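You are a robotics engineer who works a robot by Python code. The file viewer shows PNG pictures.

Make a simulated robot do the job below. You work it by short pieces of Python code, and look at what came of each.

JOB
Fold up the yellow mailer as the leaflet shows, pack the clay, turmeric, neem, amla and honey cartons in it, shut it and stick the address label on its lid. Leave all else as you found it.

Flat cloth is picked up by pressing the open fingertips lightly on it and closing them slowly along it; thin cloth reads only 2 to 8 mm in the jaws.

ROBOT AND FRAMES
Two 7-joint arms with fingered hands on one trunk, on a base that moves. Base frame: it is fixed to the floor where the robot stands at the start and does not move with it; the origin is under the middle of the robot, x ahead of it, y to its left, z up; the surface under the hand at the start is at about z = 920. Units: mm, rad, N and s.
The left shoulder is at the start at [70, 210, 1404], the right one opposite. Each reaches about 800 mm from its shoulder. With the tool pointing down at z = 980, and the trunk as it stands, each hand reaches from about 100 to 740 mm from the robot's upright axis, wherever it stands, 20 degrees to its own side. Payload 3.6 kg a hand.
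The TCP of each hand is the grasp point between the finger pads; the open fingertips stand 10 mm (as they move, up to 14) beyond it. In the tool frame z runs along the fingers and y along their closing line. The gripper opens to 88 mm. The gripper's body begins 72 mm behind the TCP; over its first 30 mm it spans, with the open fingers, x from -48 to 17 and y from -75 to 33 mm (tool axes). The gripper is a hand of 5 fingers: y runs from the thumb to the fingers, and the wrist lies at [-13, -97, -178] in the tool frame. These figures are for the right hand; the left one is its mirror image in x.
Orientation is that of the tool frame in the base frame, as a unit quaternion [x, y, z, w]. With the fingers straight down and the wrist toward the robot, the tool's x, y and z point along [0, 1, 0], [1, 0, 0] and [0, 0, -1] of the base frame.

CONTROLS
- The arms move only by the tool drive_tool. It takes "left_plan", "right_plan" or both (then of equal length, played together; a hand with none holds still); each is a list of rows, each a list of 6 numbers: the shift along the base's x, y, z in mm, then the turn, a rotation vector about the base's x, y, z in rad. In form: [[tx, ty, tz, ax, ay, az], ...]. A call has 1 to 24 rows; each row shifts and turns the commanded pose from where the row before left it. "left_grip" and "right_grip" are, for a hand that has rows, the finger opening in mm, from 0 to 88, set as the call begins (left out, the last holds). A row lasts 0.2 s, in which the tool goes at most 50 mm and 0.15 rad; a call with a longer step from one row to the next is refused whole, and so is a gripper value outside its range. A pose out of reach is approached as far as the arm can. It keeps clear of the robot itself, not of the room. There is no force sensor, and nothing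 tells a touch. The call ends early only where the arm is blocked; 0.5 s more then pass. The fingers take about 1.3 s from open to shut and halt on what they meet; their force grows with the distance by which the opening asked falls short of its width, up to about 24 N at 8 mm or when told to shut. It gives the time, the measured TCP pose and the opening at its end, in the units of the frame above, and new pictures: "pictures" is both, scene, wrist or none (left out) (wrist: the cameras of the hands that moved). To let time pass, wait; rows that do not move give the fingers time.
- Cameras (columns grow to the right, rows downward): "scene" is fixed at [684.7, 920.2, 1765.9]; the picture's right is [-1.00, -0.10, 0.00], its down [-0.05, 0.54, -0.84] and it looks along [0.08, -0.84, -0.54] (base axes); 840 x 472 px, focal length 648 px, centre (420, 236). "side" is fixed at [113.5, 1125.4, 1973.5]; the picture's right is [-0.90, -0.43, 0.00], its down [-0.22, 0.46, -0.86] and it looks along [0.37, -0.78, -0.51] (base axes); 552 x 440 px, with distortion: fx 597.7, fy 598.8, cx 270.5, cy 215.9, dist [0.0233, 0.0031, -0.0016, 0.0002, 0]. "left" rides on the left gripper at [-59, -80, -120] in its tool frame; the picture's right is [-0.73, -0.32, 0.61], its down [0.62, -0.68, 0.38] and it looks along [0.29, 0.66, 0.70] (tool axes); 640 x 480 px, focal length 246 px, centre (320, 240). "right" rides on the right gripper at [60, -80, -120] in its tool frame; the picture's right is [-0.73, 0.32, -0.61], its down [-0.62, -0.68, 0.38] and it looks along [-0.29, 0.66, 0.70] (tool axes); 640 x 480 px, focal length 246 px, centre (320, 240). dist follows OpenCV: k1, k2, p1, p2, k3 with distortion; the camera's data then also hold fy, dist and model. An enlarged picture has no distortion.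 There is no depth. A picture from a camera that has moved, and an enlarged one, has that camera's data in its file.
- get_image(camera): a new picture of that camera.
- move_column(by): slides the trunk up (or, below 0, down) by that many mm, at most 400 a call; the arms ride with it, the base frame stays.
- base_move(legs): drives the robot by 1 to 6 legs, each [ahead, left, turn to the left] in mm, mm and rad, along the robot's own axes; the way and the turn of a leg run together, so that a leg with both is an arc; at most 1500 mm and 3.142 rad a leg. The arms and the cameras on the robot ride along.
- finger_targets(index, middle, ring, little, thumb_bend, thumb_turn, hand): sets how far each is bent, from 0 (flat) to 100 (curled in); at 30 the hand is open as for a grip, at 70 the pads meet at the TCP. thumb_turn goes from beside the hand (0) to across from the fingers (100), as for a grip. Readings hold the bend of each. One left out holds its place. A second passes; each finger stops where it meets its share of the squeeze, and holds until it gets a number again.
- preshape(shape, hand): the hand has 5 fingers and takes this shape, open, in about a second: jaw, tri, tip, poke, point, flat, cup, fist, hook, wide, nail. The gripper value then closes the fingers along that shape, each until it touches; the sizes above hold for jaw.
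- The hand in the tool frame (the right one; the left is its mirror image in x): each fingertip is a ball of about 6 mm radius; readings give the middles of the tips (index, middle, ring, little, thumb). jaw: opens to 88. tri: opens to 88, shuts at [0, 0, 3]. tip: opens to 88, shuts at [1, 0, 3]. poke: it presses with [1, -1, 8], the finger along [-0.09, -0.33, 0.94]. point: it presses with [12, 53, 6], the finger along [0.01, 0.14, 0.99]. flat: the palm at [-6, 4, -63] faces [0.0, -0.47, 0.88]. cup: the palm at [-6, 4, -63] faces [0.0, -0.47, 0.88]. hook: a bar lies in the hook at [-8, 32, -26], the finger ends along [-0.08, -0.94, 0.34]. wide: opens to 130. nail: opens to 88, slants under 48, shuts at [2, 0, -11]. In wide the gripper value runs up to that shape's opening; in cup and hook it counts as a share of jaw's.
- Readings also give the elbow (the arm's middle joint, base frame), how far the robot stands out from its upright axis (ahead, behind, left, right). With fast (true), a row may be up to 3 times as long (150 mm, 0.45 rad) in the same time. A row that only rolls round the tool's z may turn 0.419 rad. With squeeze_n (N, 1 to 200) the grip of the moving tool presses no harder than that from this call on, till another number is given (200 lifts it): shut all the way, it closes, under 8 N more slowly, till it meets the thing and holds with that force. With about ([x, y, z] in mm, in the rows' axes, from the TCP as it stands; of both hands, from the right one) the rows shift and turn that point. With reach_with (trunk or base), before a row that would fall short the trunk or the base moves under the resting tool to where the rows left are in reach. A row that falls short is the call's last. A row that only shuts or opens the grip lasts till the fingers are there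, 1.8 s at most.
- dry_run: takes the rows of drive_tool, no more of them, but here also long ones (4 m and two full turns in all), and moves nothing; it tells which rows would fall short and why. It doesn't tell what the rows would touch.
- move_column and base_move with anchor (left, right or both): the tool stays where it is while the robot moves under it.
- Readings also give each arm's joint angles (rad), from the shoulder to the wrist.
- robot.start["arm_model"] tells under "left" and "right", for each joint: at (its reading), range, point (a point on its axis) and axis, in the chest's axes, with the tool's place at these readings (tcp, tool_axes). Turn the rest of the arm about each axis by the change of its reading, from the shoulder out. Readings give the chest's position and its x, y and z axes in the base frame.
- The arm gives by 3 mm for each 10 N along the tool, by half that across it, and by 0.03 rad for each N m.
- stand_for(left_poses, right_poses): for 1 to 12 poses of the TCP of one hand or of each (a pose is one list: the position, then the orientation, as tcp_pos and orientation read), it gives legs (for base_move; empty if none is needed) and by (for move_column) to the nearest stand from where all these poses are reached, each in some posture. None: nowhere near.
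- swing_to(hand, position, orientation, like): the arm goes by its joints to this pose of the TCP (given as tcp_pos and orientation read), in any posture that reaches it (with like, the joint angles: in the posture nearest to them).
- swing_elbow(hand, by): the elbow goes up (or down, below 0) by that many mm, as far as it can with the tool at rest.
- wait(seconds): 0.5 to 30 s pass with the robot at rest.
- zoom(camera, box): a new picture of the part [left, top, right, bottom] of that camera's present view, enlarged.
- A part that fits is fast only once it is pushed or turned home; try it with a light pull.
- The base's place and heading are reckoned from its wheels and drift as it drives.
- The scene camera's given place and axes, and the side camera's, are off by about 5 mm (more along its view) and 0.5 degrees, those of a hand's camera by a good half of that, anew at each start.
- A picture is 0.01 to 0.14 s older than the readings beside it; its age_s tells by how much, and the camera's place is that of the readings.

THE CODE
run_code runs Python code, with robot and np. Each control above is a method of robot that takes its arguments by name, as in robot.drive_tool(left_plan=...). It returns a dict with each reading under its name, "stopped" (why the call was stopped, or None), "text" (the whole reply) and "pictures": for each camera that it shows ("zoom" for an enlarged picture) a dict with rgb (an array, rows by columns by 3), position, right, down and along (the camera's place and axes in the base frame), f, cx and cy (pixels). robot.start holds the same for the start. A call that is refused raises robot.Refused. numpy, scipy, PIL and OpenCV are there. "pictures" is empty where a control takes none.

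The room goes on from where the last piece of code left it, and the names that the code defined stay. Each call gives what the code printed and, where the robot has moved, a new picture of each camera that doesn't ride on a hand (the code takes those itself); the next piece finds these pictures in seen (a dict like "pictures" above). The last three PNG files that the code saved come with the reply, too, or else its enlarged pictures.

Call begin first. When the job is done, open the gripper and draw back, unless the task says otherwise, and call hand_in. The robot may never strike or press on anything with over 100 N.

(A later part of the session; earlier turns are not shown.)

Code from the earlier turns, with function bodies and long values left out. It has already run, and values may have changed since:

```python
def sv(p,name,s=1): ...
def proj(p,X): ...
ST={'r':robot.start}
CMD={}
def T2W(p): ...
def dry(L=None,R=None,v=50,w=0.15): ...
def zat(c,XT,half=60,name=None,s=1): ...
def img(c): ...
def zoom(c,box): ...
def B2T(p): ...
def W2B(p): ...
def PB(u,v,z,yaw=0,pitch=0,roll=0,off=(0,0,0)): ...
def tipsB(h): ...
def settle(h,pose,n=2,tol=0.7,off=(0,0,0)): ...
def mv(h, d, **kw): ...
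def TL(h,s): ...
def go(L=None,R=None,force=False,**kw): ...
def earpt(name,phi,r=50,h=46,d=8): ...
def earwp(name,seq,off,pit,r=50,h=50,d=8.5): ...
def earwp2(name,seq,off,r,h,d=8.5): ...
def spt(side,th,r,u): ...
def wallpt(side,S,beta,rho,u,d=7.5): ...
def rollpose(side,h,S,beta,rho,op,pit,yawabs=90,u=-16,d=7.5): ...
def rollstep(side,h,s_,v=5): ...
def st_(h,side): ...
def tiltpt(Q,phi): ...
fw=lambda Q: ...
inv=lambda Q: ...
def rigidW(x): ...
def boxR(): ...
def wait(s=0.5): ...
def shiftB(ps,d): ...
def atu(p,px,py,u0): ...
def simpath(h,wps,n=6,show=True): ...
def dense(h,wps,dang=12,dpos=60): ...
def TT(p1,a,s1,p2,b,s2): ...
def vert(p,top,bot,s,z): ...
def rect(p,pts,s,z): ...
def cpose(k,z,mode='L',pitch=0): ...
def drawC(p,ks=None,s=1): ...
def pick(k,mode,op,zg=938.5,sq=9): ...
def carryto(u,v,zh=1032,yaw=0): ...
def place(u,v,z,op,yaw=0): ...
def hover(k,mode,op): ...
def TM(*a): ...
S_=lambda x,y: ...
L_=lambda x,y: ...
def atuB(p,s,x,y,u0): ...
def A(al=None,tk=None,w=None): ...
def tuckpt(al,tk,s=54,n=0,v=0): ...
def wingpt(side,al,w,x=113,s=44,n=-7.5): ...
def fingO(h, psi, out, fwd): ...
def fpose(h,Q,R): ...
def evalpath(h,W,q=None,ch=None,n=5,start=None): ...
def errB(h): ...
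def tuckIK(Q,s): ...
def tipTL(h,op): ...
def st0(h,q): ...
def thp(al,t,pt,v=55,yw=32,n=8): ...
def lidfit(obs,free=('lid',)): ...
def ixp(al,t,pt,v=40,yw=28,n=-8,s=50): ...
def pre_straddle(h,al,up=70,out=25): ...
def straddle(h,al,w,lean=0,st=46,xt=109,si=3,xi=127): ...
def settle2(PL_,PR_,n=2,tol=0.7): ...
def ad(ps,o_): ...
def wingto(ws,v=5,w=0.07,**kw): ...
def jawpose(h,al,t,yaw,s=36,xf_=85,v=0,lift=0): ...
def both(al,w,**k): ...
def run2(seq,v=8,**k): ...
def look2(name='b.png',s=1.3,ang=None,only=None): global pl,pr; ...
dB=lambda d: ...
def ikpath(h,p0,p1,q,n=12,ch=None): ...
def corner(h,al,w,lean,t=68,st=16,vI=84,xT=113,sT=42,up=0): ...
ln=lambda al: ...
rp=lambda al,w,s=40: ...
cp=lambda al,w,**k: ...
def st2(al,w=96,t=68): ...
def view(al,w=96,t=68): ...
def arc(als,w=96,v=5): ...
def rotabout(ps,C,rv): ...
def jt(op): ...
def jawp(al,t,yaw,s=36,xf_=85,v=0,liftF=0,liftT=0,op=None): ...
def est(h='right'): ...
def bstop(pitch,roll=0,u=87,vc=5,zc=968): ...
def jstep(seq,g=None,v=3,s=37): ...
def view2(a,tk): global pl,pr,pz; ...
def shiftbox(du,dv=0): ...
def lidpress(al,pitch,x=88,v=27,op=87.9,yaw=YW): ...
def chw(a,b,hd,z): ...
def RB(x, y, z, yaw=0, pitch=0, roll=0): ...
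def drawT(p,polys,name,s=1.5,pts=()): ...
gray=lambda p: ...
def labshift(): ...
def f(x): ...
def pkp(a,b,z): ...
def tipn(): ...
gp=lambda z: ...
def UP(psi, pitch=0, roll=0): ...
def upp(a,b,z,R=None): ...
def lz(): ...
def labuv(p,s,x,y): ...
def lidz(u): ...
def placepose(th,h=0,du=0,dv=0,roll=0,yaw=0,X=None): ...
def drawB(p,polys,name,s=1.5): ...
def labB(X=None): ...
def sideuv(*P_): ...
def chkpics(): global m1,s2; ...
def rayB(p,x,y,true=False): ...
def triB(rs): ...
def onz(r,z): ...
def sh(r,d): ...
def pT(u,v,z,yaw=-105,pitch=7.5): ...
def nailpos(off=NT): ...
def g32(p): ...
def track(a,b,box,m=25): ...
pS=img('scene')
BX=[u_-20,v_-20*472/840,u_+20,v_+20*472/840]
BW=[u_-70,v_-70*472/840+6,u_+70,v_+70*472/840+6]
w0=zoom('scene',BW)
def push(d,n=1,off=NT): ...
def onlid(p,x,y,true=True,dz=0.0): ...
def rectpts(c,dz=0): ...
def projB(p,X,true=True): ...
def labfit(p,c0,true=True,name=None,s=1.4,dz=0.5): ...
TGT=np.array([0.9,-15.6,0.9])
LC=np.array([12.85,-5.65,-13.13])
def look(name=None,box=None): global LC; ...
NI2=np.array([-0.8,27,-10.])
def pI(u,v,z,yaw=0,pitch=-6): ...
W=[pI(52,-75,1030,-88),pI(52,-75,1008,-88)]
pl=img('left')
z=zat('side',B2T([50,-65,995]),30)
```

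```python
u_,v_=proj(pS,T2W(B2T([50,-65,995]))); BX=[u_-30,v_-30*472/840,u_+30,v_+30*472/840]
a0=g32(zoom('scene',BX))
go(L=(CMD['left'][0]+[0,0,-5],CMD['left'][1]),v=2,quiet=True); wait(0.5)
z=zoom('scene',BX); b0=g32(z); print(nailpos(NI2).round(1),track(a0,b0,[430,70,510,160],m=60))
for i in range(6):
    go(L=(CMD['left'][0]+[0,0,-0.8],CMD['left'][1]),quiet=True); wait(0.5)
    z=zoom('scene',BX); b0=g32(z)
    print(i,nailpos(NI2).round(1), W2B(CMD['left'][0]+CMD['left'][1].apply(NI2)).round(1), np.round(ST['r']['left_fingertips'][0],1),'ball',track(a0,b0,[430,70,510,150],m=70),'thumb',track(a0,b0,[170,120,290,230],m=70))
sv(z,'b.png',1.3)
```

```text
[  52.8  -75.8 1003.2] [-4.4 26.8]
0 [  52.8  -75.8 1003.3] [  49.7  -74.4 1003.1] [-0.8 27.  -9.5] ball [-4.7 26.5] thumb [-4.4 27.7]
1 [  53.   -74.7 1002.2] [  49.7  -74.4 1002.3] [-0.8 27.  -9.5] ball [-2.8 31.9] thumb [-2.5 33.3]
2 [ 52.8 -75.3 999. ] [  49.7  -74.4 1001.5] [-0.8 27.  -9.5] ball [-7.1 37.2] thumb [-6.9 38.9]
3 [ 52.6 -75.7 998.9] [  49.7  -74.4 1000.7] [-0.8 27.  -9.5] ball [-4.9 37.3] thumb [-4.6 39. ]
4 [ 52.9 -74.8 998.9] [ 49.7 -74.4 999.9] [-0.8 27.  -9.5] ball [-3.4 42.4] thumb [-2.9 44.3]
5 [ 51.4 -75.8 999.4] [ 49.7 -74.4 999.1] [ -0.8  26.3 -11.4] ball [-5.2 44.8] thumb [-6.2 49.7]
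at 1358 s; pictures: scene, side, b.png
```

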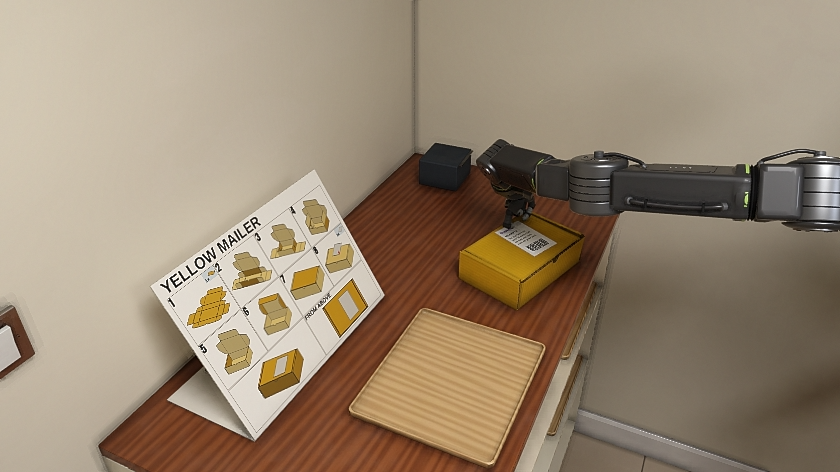

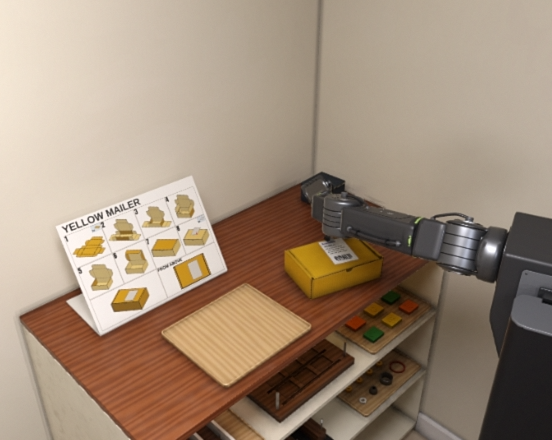

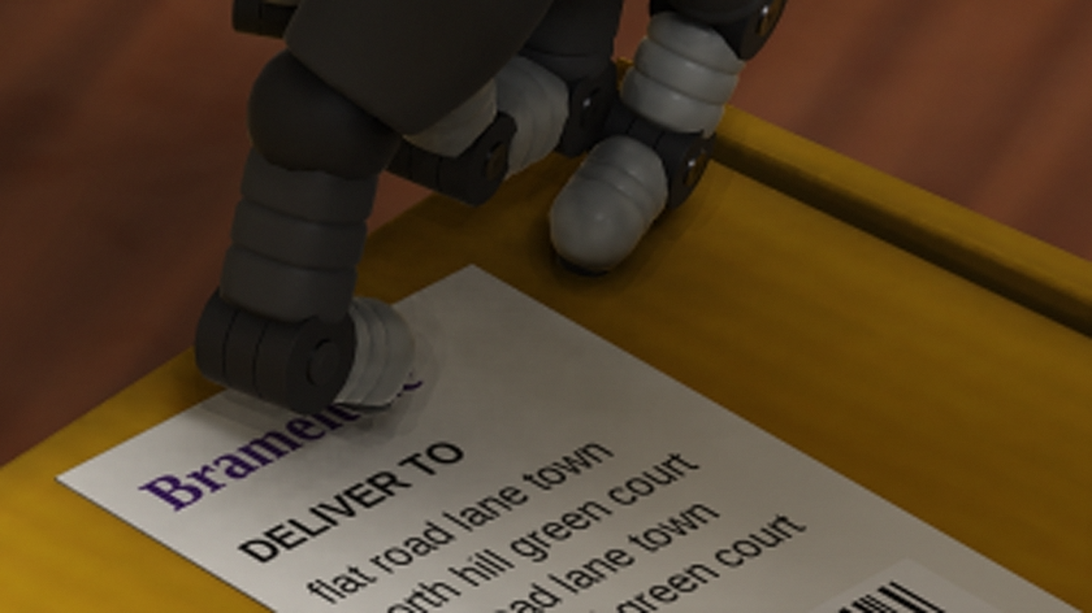

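```python
go(L=(CMD['left'][0]+[0,0,-0.6],CMD['left'][1]),quiet=True)
push([0,6],off=NI2); w=look('a.png')
for i in range(7):
    push([0,1.8],off=NI2); w=look('a.png')
    if LC[1]>-16.6: break
z=zoom('scene',BX); sv(z,'b.png',1.2)
```

```text
[ 52.6 -70.2 998. ] [ 49.7 -68.4 998.5]
  label [  9.85 -18.39  -5.31  -0.38] 642 0.23 step [-0.05  0.18  0.08] todo [-9.   2.8  6.2] box [0.2 0.2] [0.1 0. ]
[ 52.8 -69.7 999.3] [ 49.7 -66.6 998.5]
  label [  9.89 -18.38  -5.31  -0.38] 651 0.23 step [0.04 0.01 0.  ] todo [-9.   2.8  6.2] box [0.2 0.2] [0.1 0. ]
[ 52.2 -66.5 999.9] [ 49.7 -64.8 998.5]
  label [  9.53 -17.33  -4.84  -0.39] 636 0.22 step [-0.36  1.05  0.47] todo [-8.6  1.7  5.7] box [0.2 0.2] [0.1 0.1]
[ 53.6 -65.1 999.2] [ 49.7 -63.  998.5]
  label [  9.47 -17.28  -4.82  -0.39] 634 0.21 step [-0.06  0.05  0.02] todo [-8.6  1.7  5.7] box [0.2 0.3] [0.1 0.1]
[ 51.8 -63.5 999.3] [ 49.7 -61.2 998.5]
  label [  8.9  -15.56  -4.39  -0.39] 640 0.22 step [-0.57  1.72  0.43] todo [-8.  -0.   5.3] box [0.2 0.3] [0.1 0.1]
at 1366 s; pictures: scene, side, a.png, b.png
```

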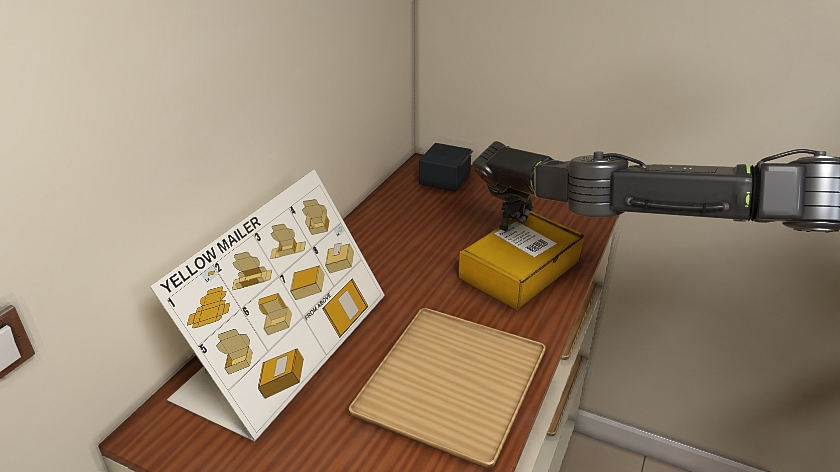

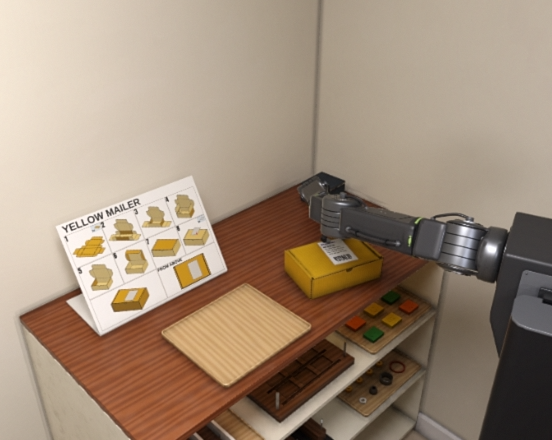

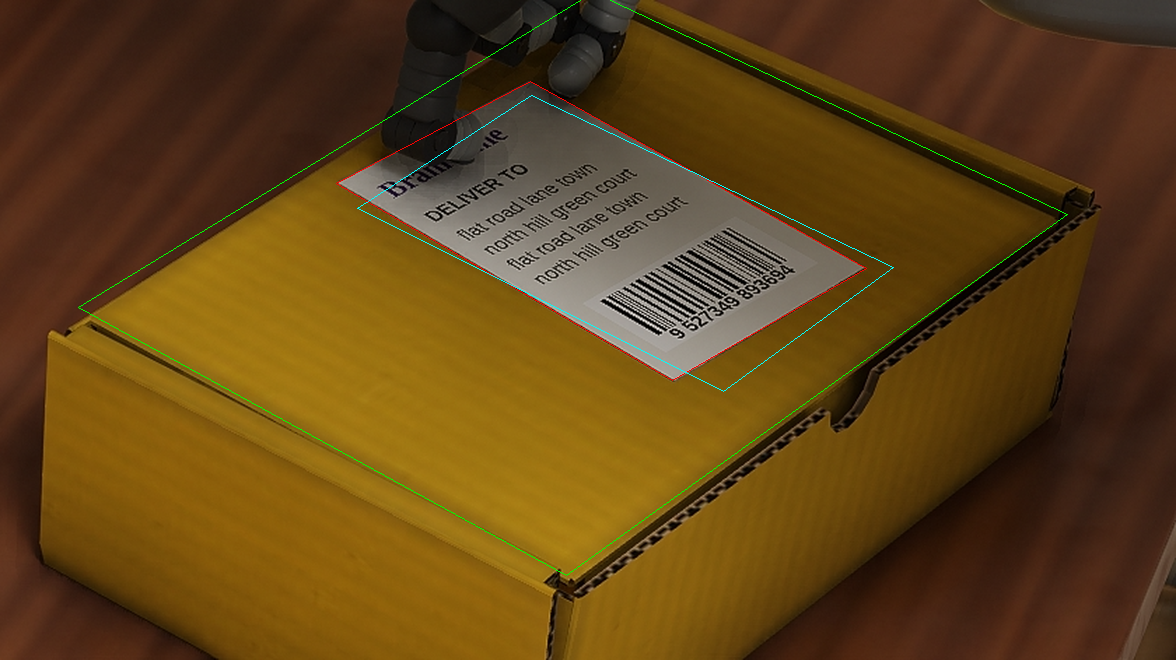

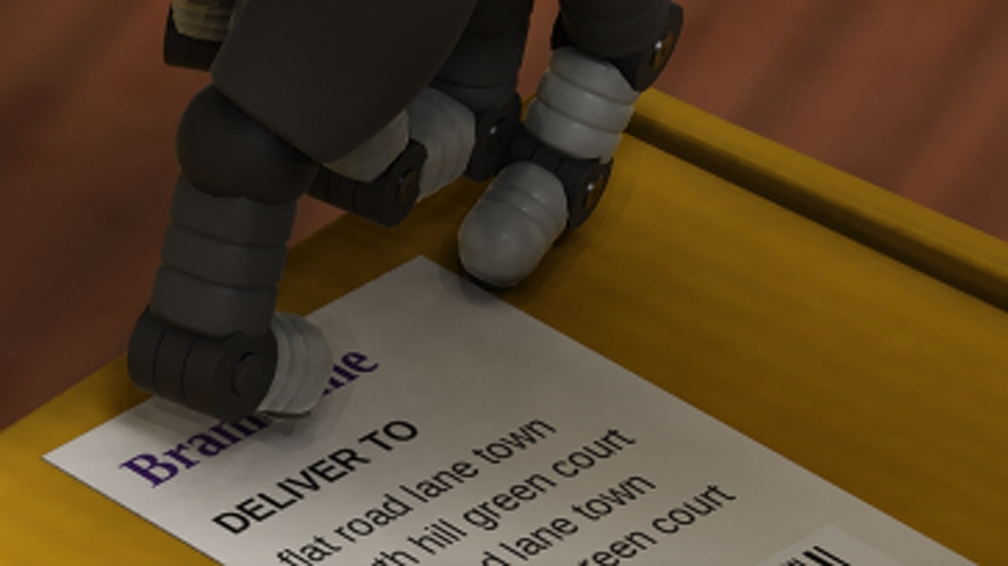

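```python
push([0,-2],off=NI2); push([4,0],off=NI2); w=look()
for i in range(4):
    push([0.8,1.6],off=NI2); w=look('a.png')
    if LC[1]>-14.2: break
mv('left',[0,-4,0.5],v=2,quiet=True); mv('left',[0,-3,6],v=4,quiet=True); mv('left',[0,0,25],v=15,quiet=True); w=look('a.png')
for yw in (0,-10,-20):
    print(yw); simpath('left',[pI(72,10,1035,-45),pI(74,36,1030,yw),pI(60,10,1000,yw)])
```

```text
[ 52.2 -63.3 997.7] [ 49.7 -63.2 998.5]
[ 55.  -63.9 999.3] [ 53.7 -63.2 998.6]
  label [  9.15 -15.38  -4.42  -0.39] 656 0.22 step [ 0.25  0.18 -0.03] todo [-8.2 -0.2  5.3] box [0.1 0.2] [0. 0.]
[ 55.3 -63.4 998.6] [ 54.5 -61.6 998.6]
  label [  9.18 -15.38  -4.42  -0.38] 661 0.24 step [0.03 0.   0.  ] todo [-8.3 -0.2  5.3] box [0.1 0.2] [-0.  0.]
[ 57.6 -61.4 998.7] [ 55.3 -60.  998.7]
  label [  9.58 -14.27  -3.82  -0.38] 657 0.23 step [0.4  1.11 0.6 ] todo [-8.7 -1.3  4.7] box [0.1 0.2] [-0.  0.]
[ 58.4 -60.3 998.1] [ 56.1 -58.4 998.7]
  label [ 10.01 -13.47  -3.54  -0.38] 655 0.23 step [0.43 0.8  0.28] todo [-9.1 -2.1  4.4] box [0.1 0.2] [-0.1 -0. ]
  label [ 10.24 -13.42  -3.48  -0.33] 749 0.25 step [0.23 0.05 0.06] todo [-9.3 -2.2  4.4] box [0.1 0.2] [-0.1 -0. ]
0
e0.0 [ 0.95  1.63 -1.35  1.3  -1.24  0.67  2.8 ] [ 454.  237. 1318.] [ 654.   49. 1215.]
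e0.2 [-0.8   2.35 -0.59  1.53  0.22  0.01  2.89] [ 433.   68. 1442.] [ 604.   18. 1210.]
e0.2 [-0.91  2.37 -0.5   1.56  0.25 -0.07  2.92] [ 434.   48. 1427.] [ 583.   -3. 1180.]
-10
e0.0 [ 0.95  1.63 -1.35  1.3  -1.24  0.67  2.8 ] [ 454.  237. 1318.] [ 654.   49. 1215.]
e0.1 [-0.69  2.22 -0.58  1.5  -0.14  0.05  2.95] [ 443.  107. 1437.] [ 613.   34. 1210.]
e0.1 [-0.83  2.25 -0.48  1.54 -0.09 -0.05  2.98] [ 445.   83. 1423.] [ 592.   13. 1180.]
-20
e0.0 [ 0.95  1.63 -1.35  1.3  -1.24  0.67  2.8 ] [ 454.  237. 1318.] [ 654.   49. 1215.]
e0.3 [-0.55  2.09 -0.56  1.45 -0.41  0.13  2.92] [ 451.  147. 1423.] [ 625.   48. 1210.]
e0.3 [-0.73  2.13 -0.46  1.5  -0.38  0.02  2.97] [ 453.  121. 1413.] [ 604.   27. 1180.]
at 1375 s; pictures: scene, side, a.png
```

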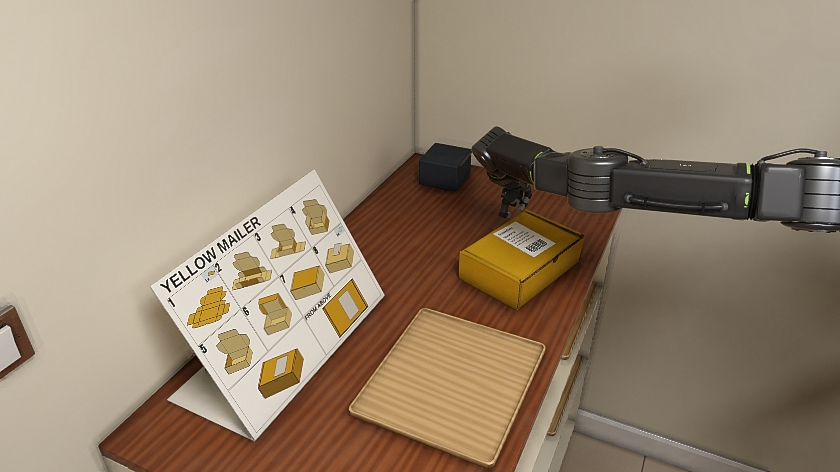

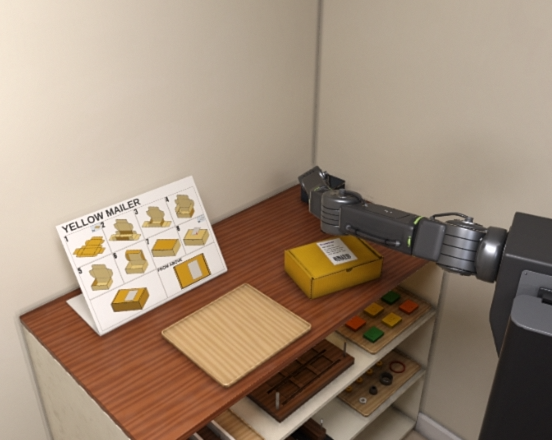

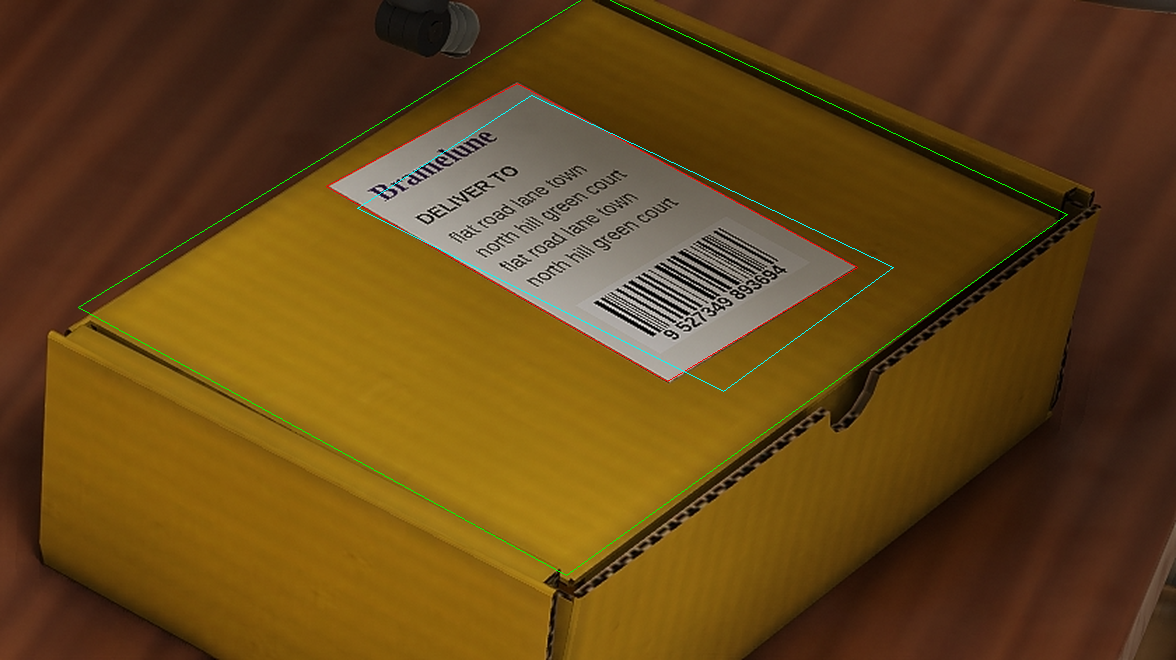

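```python
W=[pI(65,0,1045,-60),pI(72,30,1045,-30),pI(75,38,1030,-10),pI(76,38,1010,-10)]
r=dry(L=W+[pI(76,18,999,-10),pI(60,18,999,-10)])
go(L=W,v=20,w=0.09); wait(0.5); settle('left',W[-1],off=NI2); wait(0.5)
print(nailpos(NI2).round(1), tipsB('left').round(1))
pl=img('left'); print(labfit(pl,LC,true=False,name='c.png',s=2))
z=zat('scene',B2T([65,25,995]),30); sv(z,'b.png',1.)
z=zat('side',B2T([65,25,995]),30); sv(z,'a.png',1.5)
```

```text
every row is in reach
left fingertips at the last pose, as now bent (base frame): [[628.0, -272.0, 998.0], [616.0, -248.0, 1031.0], [625.0, -237.0, 1038.0], [632.0, -229.0, 1043.0], [592.0, -234.0, 1004.0]]
L t1380 T [ 681.2  -12.8 1000.2] err [ 2.4 -1.3 -2.7] rot [-0.   0.1  0.1] g 40.2 elbT [ 447.  107. 1415.] q [-0.76  2.16 -0.51  1.44 -0.2   0.04  2.99]
[  75.3   37.9 1007.7] [[  74.4   38.3 1007.9]
 [  50.3   49.3 1040.2]
 [  50.4   63.9 1047.8]
 [  52.4   74.1 1053. ]
 [  22.5   46.8 1014.6]]
(array([  9.62, -13.5 ,  -4.06,  -0.55]), 646, 0.12)
at 1383 s; pictures: scene, side, c.png, b.png, a.png
```

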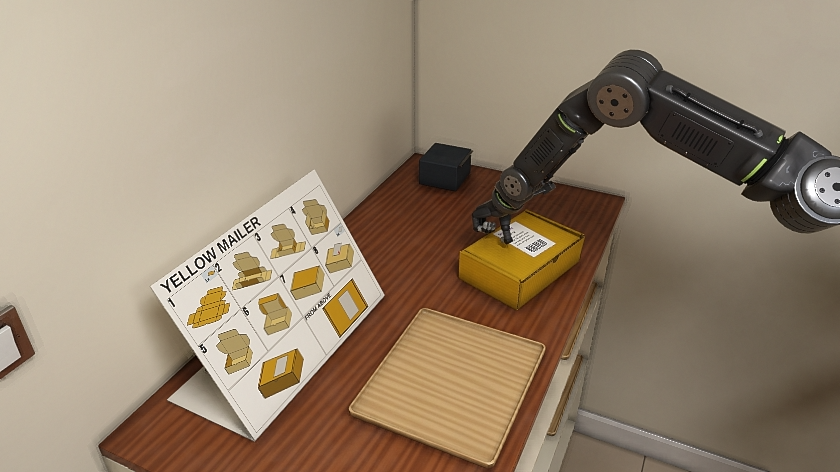

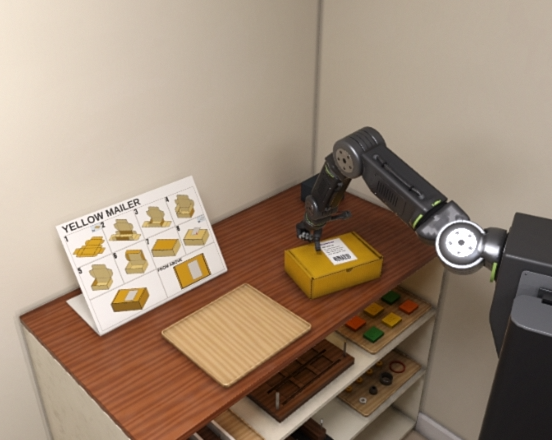

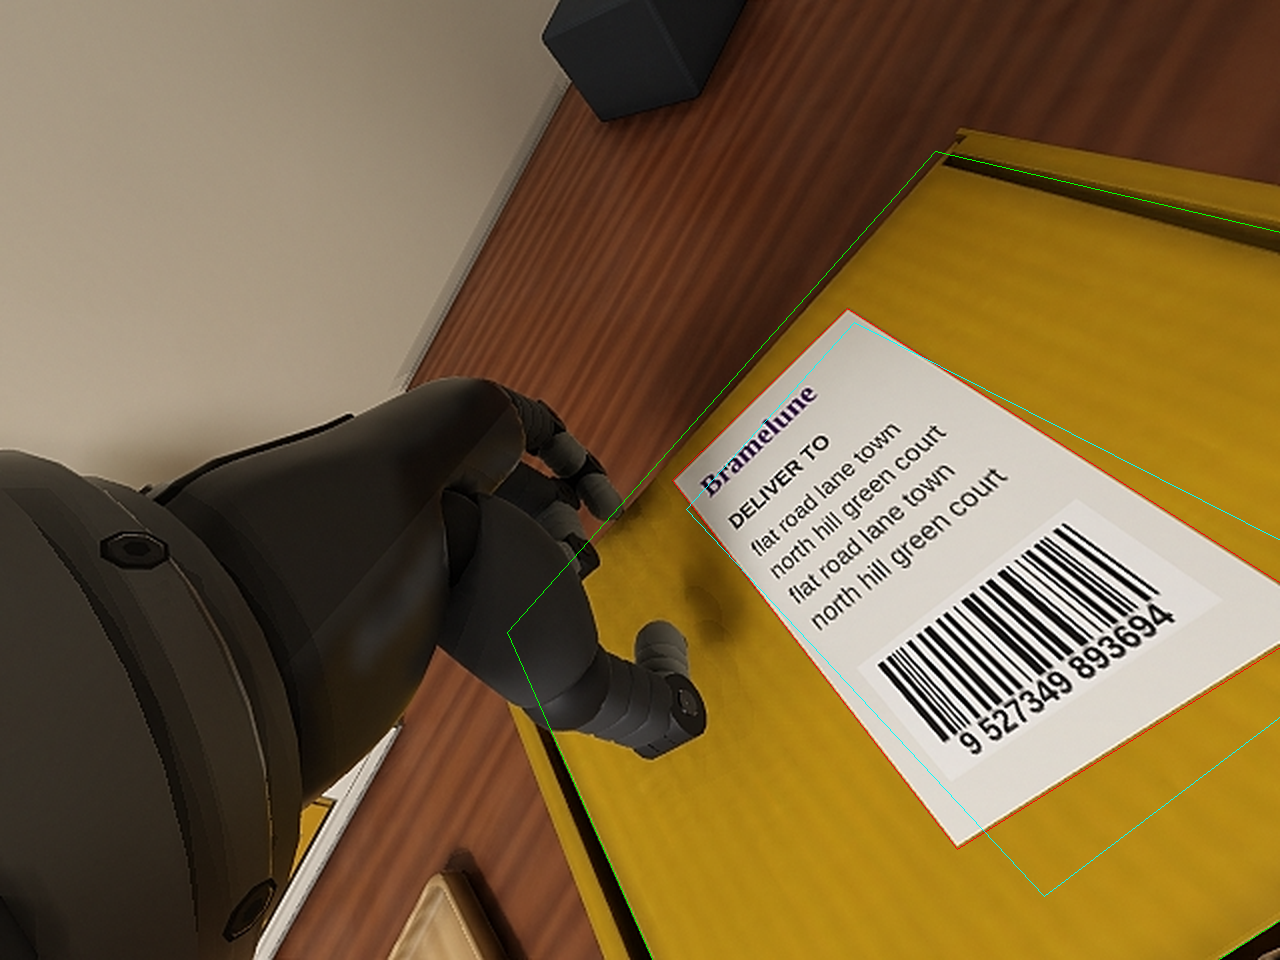

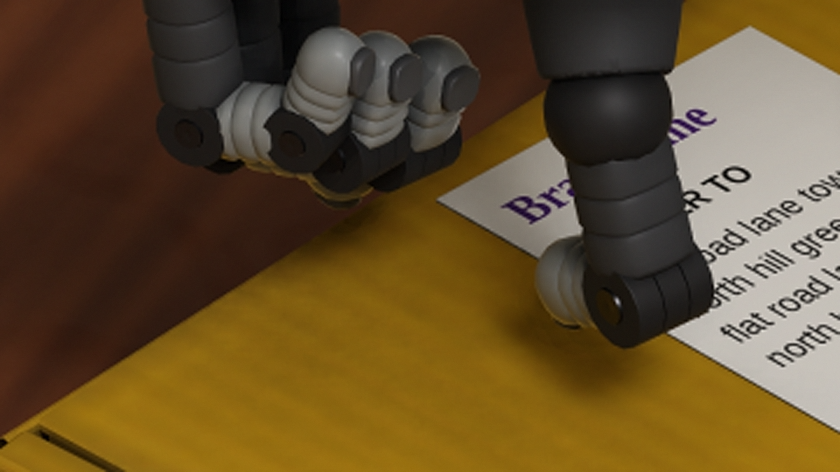

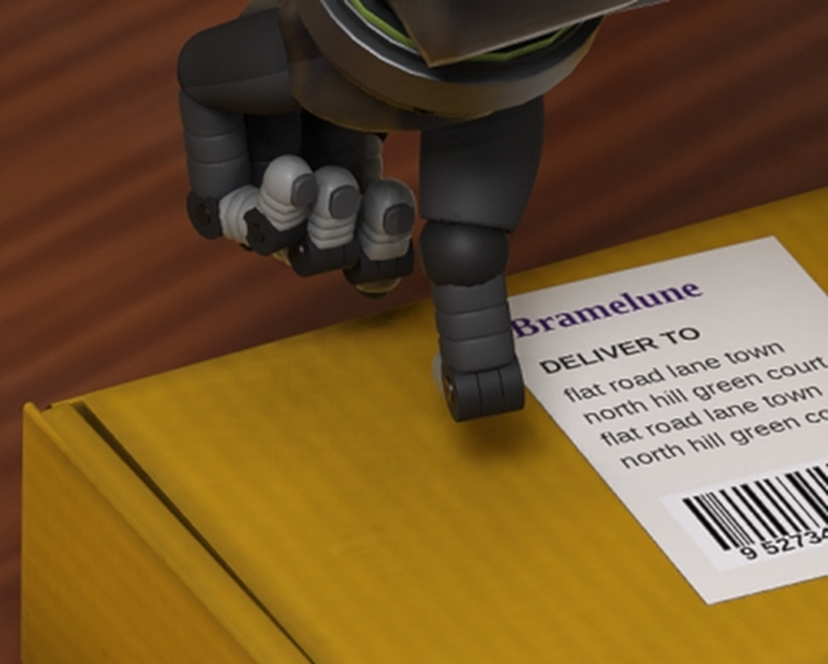

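```python
u_,v_=proj(pS,T2W(B2T([65,25,995]))); BX=[u_-30,v_-30*472/840,u_+30,v_+30*472/840]
mv('left',[2.5,-5,-1],v=2,quiet=True); wait(0.5)
print(nailpos(NI2).round(1), W2B(CMD['left'][0]+CMD['left'][1].apply(NI2)).round(1))
LB=[280,215,380,290]
za=zoom('left',LB); a0=g32(za); sv(za,'a.png')
s0=g32(zoom('scene',BX))
for i in range(12):
    go(L=(CMD['left'][0]+[0,0,-(2.0 if i<2 else 0.8)],CMD['left'][1]),v=2,quiet=True); wait(0.5)
    z=zoom('left',LB); b0=g32(z); t=track(a0,b0,[90,200,210,300],m=20)
    print(i,nailpos(NI2).round(1), W2B(CMD['left'][0]+CMD['left'][1].apply(NI2)).round(1), np.round(ST['r']['left_fingertips'][0],1),'idx',t,'thumb',track(s0,g32(zoom('scene',BX)),[560,220,700,330],m=70))
    if np.hypot(*t)>2.5 or nailpos(NI2)[2]<997.5: break
sv(z,'b.png',1.3); z=zoom('scene',BX); sv(z,'c.png')
```

```text
[  79.5   31.6 1008.5] [  75.7   33.6 1009.3]
0 [  79.1   31.9 1006.5] [  75.7   33.6 1007.3] [ -0.5  26.  -10.1] idx [-0.1 -0.1] thumb [-1.2 10.7]
1 [  78.5   32.6 1003.9] [  75.7   33.6 1005.3] [ -0.5  26.  -10.1] idx [-16.3 -16.8] thumb [-2.5 20.9]
at 1387 s; pictures: scene, side, a.png, b.png, c.png
```

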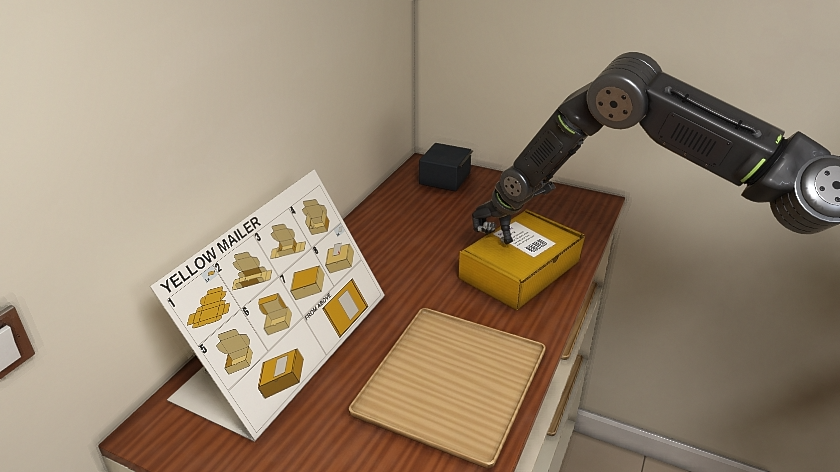

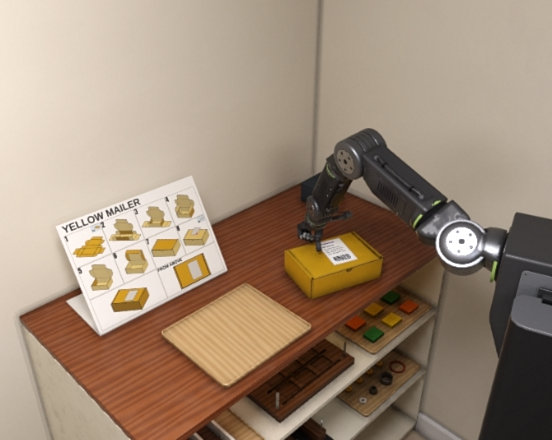

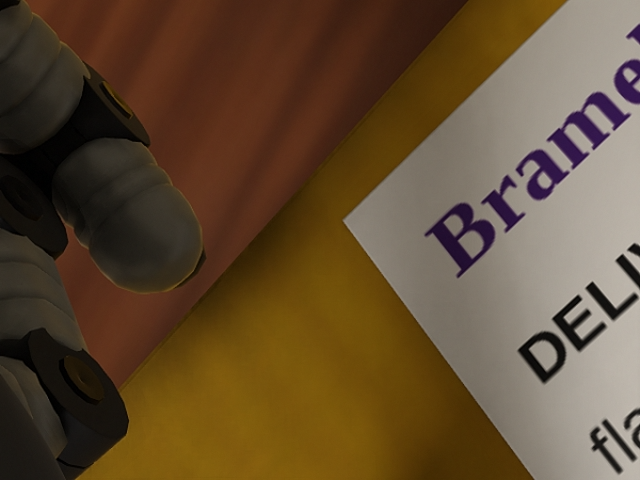

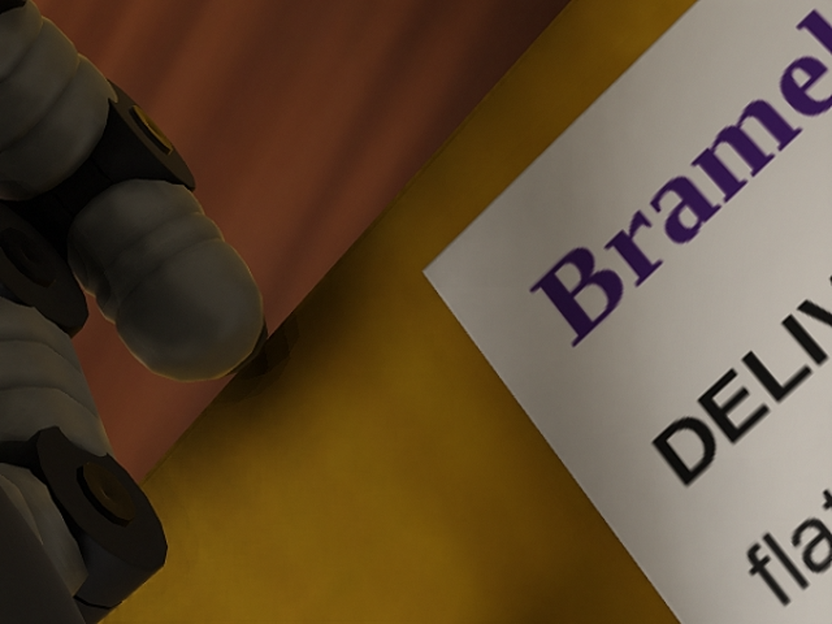

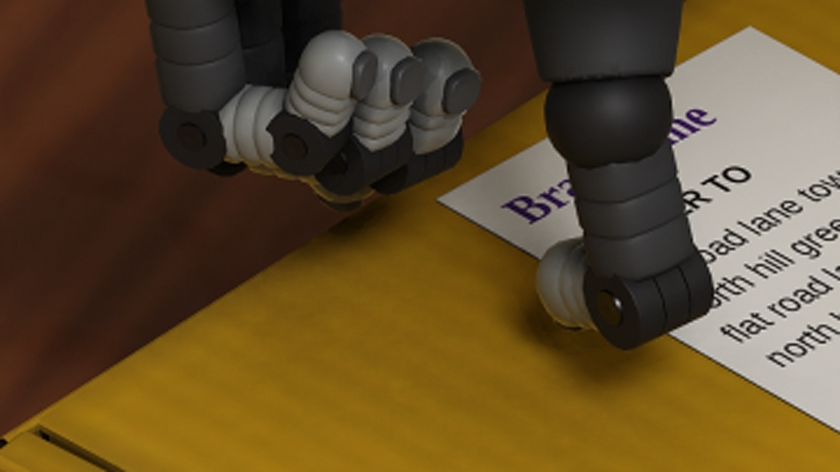

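```python
za=zoom('left',LB); a0=g32(za); s0=g32(zoom('scene',BX))
for i in range(9):
    go(L=(CMD['left'][0]+[0,0,-0.8],CMD['left'][1]),v=2,quiet=True); wait(0.5)
    z=zoom('left',LB); b0=g32(z); t=track(a0,b0,[70,150,160,215],m=15)
    print(i,nailpos(NI2).round(1), W2B(CMD['left'][0]+CMD['left'][1].apply(NI2)).round(1), np.round(ST['r']['left_fingertips'][0],1),'idx',t,'thumb',track(s0,g32(zoom('scene',BX)),[590,240,700,330],m=70))
    if np.hypot(*t)>1.8 or nailpos(NI2)[2]<997.5: break
sv(z,'b.png',1.3); z=zoom('scene',BX); sv(z,'c.png')
```

```text
0 [  78.2   33.2 1003.1] [  75.7   33.6 1004.5] [ -0.5  26.  -10.1] idx [-0.  0.] thumb [2.8 5.2]
1 [  79.    32.  1002.3] [  75.7   33.6 1003.7] [ -0.5  26.  -10.1] idx [ 0. -0.] thumb [-0.9 10.2]
2 [  78.3   33.  1001.5] [  75.7   33.6 1002.9] [ -0.5  26.  -10.1] idx [ 0.  -0.1] thumb [-2.4 13.9]
3 [  79.    32.9 1000.4] [  75.7   33.6 1002.1] [ -0.5  26.  -10.1] idx [ 0.  -0.1] thumb [ 0.5 18.9]
4 [  79.4   32.9 1000.1] [  75.7   33.6 1001.3] [ -0.5  26.  -10.1] idx [0.  0.3] thumb [-2. 20.]
5 [ 78.4  31.9 999.3] [  75.7   33.6 1000.5] [ -0.2  26.3 -10.5] idx [-1.2 -3.4] thumb [-2.1 23. ]
at 1392 s; pictures: scene, side, b.png, c.png
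```

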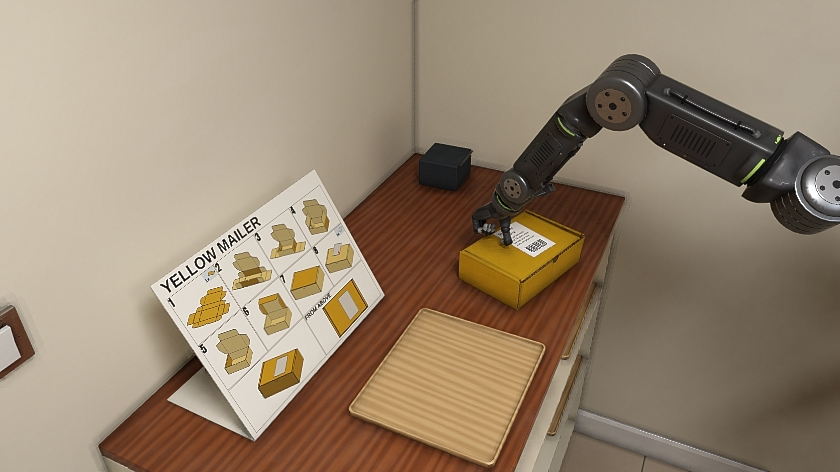

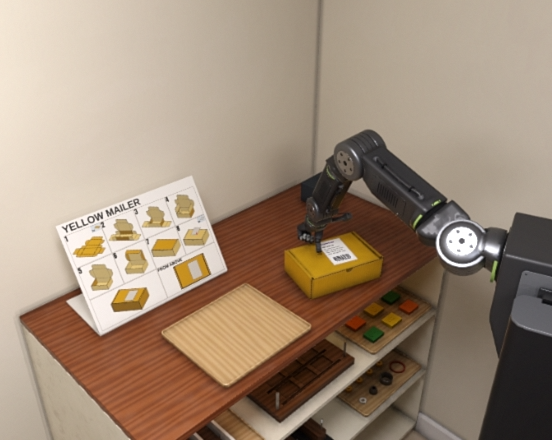

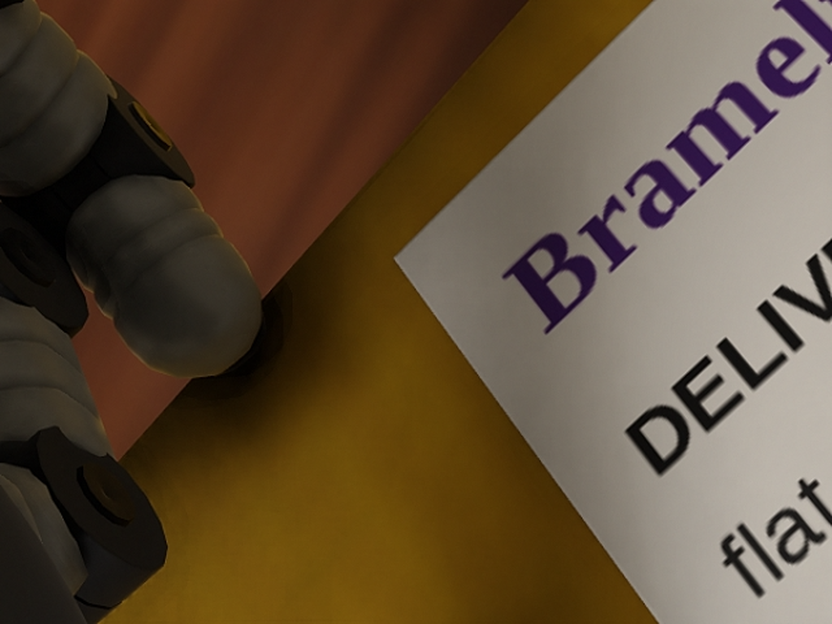

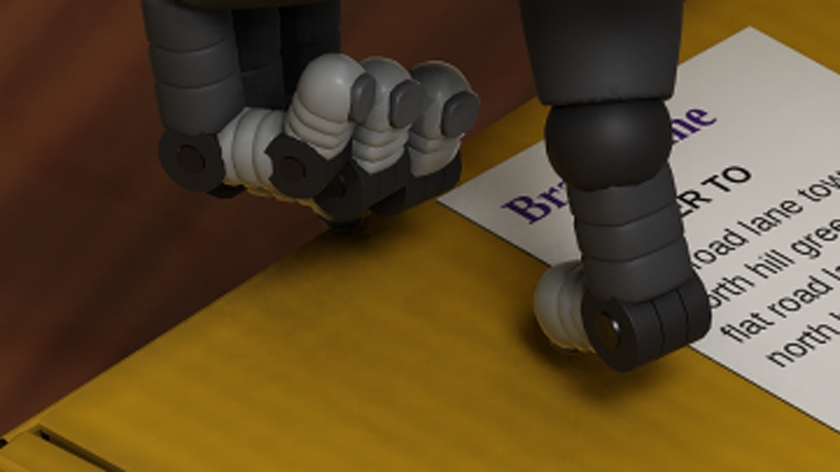

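```python
go(L=(CMD['left'][0]+[0,0,-0.4],CMD['left'][1]),v=2,quiet=True)
for i in range(3):
    push([-0.4,-6.3],off=NI2); z=zoom('left',LB); print('idx',track(a0,g32(z),[70,150,160,215],m=15)); w=look('a.png')
sv(z,'b.png',1.3)
```

```text
[ 77.2  26.8 999. ] [  75.3   27.3 1000.1]
idx [-2.6 -3.2]
  label [ 10.05 -13.53  -3.53  -0.28] 623 0.24 step [-0.19 -0.11 -0.05] todo [-9.2 -2.1  4.4] box [0.1 0.2] [-0.1  0. ]
[ 76.6  21.9 999.6] [  74.9   21.  1000.1]
idx [-2.5 -3.7]
  label [ 10.03 -13.53  -3.54  -0.27] 615 0.23 step [-0.02  0.   -0.01] todo [-9.1 -2.1  4.4] box [0.1 0.2] [-0.1  0. ]
[  76.5   13.5 1000.1] [  74.5   14.7 1000. ]
idx [1.2 0.6]
  label [ 10.03 -13.54  -3.5   -0.27] 663 0.22 step [ 0.   -0.01  0.04] todo [-9.1 -2.1  4.4] box [0.1 0.2] [-0.1  0. ]
at 1399 s; pictures: scene, side, a.png, b.png
```

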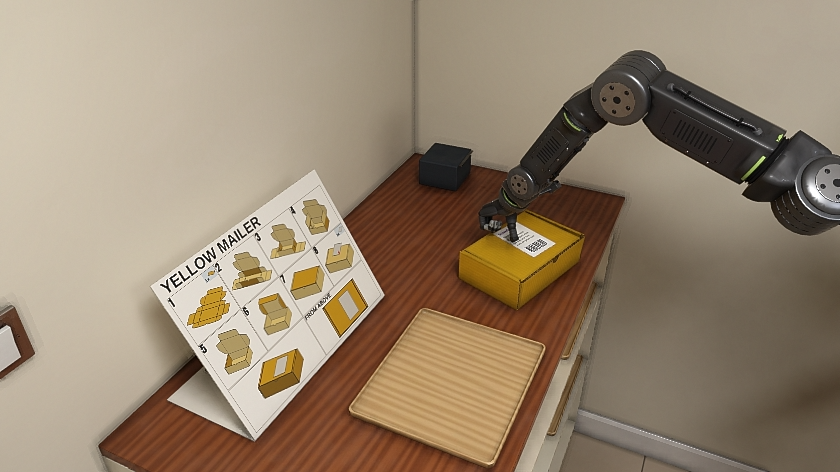

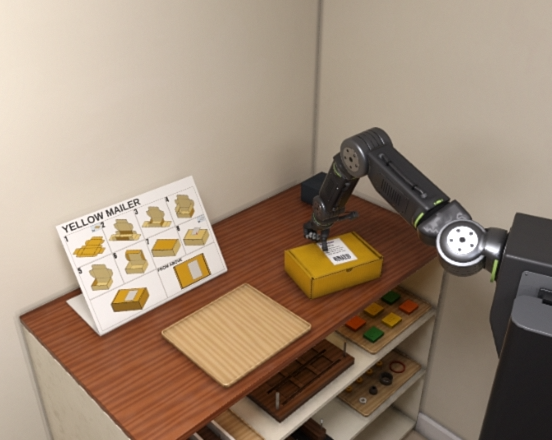

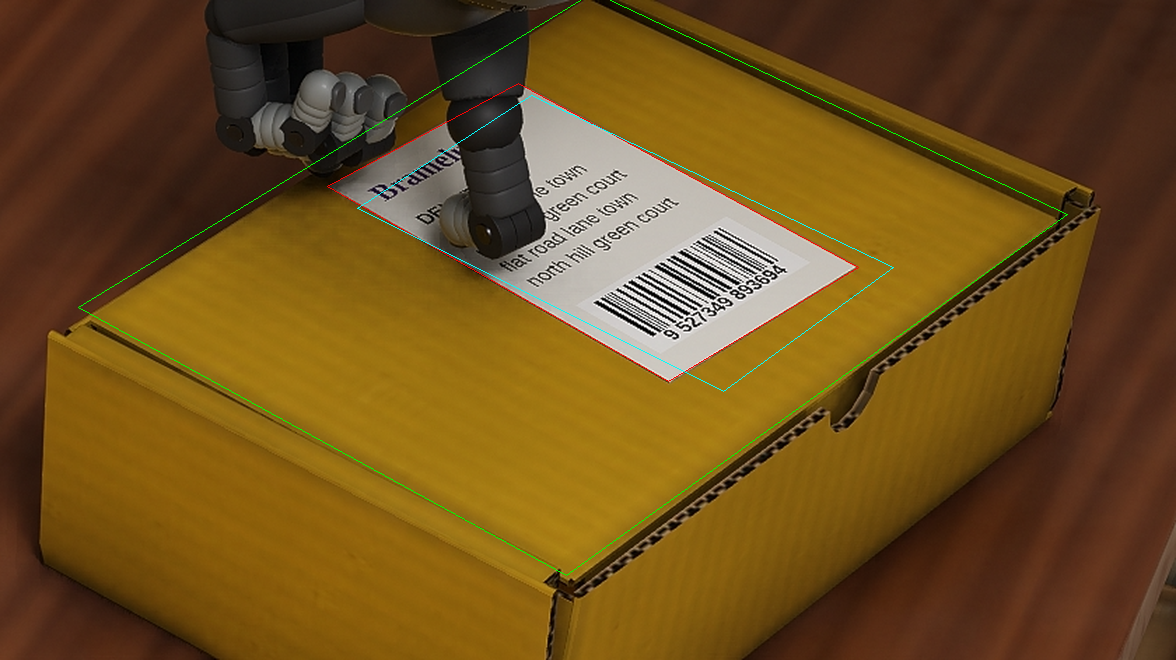

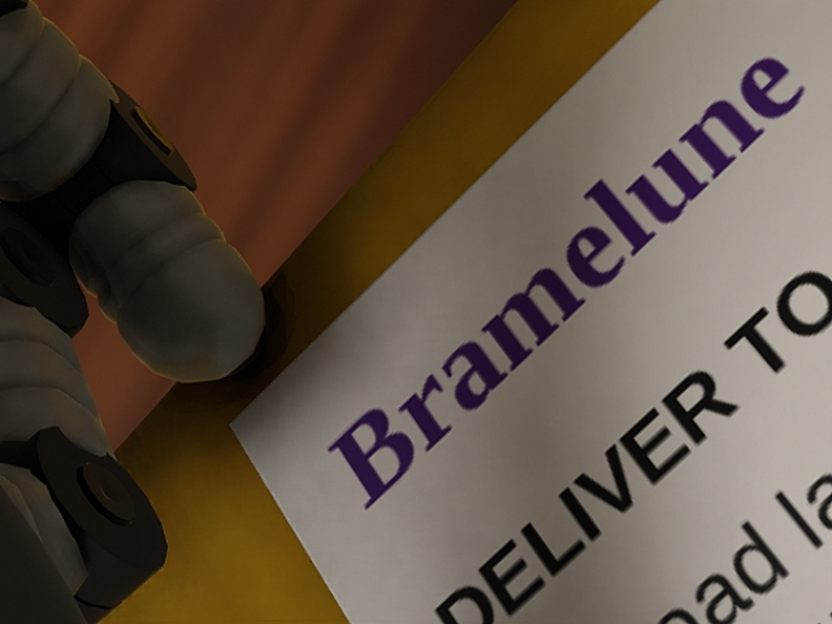

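```python
def keep(th=2.5,n=4):
    for k in range(n):
        z=zoom('left',LB); t=track(a0,g32(z),[70,150,160,215],m=15)
        if -t[1]>th: break
        go(L=(CMD['left'][0]+[0,0,-0.5],CMD['left'][1]),v=2,quiet=True); wait(0.5)
    print('idx',t,k); return z
keep()
for i in range(9):
    push([-2.2,0.3],off=NI2); z=keep(); w=look('a.png')
    if LC[0]<2.0: break
sv(z,'b.png',1.3)
```

```text
idx [-5.5 -7.2] 2
[  75.1   13.8 1000.9] [ 72.3  15.  999. ]
idx [-4.2 -6.8] 0
  label [ 10.01 -13.55  -3.51  -0.27] 645 0.22 step [-0.02 -0.01 -0.01] todo [-9.1 -2.   4.4] box [0.1 0.2] [-0.   0.1]
[ 74.1  13.3 998.7] [ 70.1  15.3 998.9]
idx [-0.3 -3.5] 1
  label [  9.82 -13.53  -3.45  -0.27] 629 0.22 step [-0.19  0.02  0.06] todo [-8.9 -2.1  4.4] box [0.1 0.2] [0.  0.1]
[ 73.5  13.3 999.2] [ 67.9  15.6 998.4]
idx [-5.3 -7.9] 0
  label [  9.74 -13.53  -3.43  -0.26] 624 0.22 step [-0.08  0.    0.02] todo [-8.8 -2.1  4.3] box [0.2 0.2] [0.  0.1]
[ 69.9  13.7 998. ] [ 65.7  15.9 998.3]
idx [-1.7 -1.9] 3
  label [  6.6  -13.42  -2.29  -0.26] 619 0.23 step [-3.14  0.11  1.14] todo [-5.7 -2.2  3.2] box [0.2 0.3] [0.1 0.1]
[ 68.8  14.6 999.2] [ 63.5  16.2 996.3]
idx [-4.6 -8.1] 0
  label [  6.45 -13.42  -2.26  -0.26] 621 0.22 step [-0.15  0.    0.03] todo [-5.6 -2.2  3.2] box [0.3 0.3] [0.1 0.1]
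[ 66.1  15.  999.1] [ 61.3  16.5 996.2]
idx [-6.  -2.9] 2
  label [  2.77 -13.34  -1.13  -0.26] 619 0.24 step [-3.68  0.08  1.13] todo [-1.9 -2.3  2. ] box [0.4 0.4] [0.2 0.2]
[ 64.3  15.  998.1] [ 59.1  16.8 995.2]
idx [-10.5  -5.8] 0
  label [  2.7  -13.33  -1.11  -0.26] 619 0.24 step [-0.07  0.01  0.02] todo [-1.8 -2.3  2. ] box [0.4 0.4] [0.2 0.2]
[ 61.5  15.  998.1] [ 56.9  17.1 995.1]
idx [-12.2  -3.9] 3
  label [ -1.06 -13.31   0.01  -0.25] 603 0.23 step [-3.76  0.02  1.12] todo [ 2.  -2.3  0.9] box [0.6 0.1] [0.3 0.3]
at 1423 s; pictures: scene, side, a.png, b.png
```

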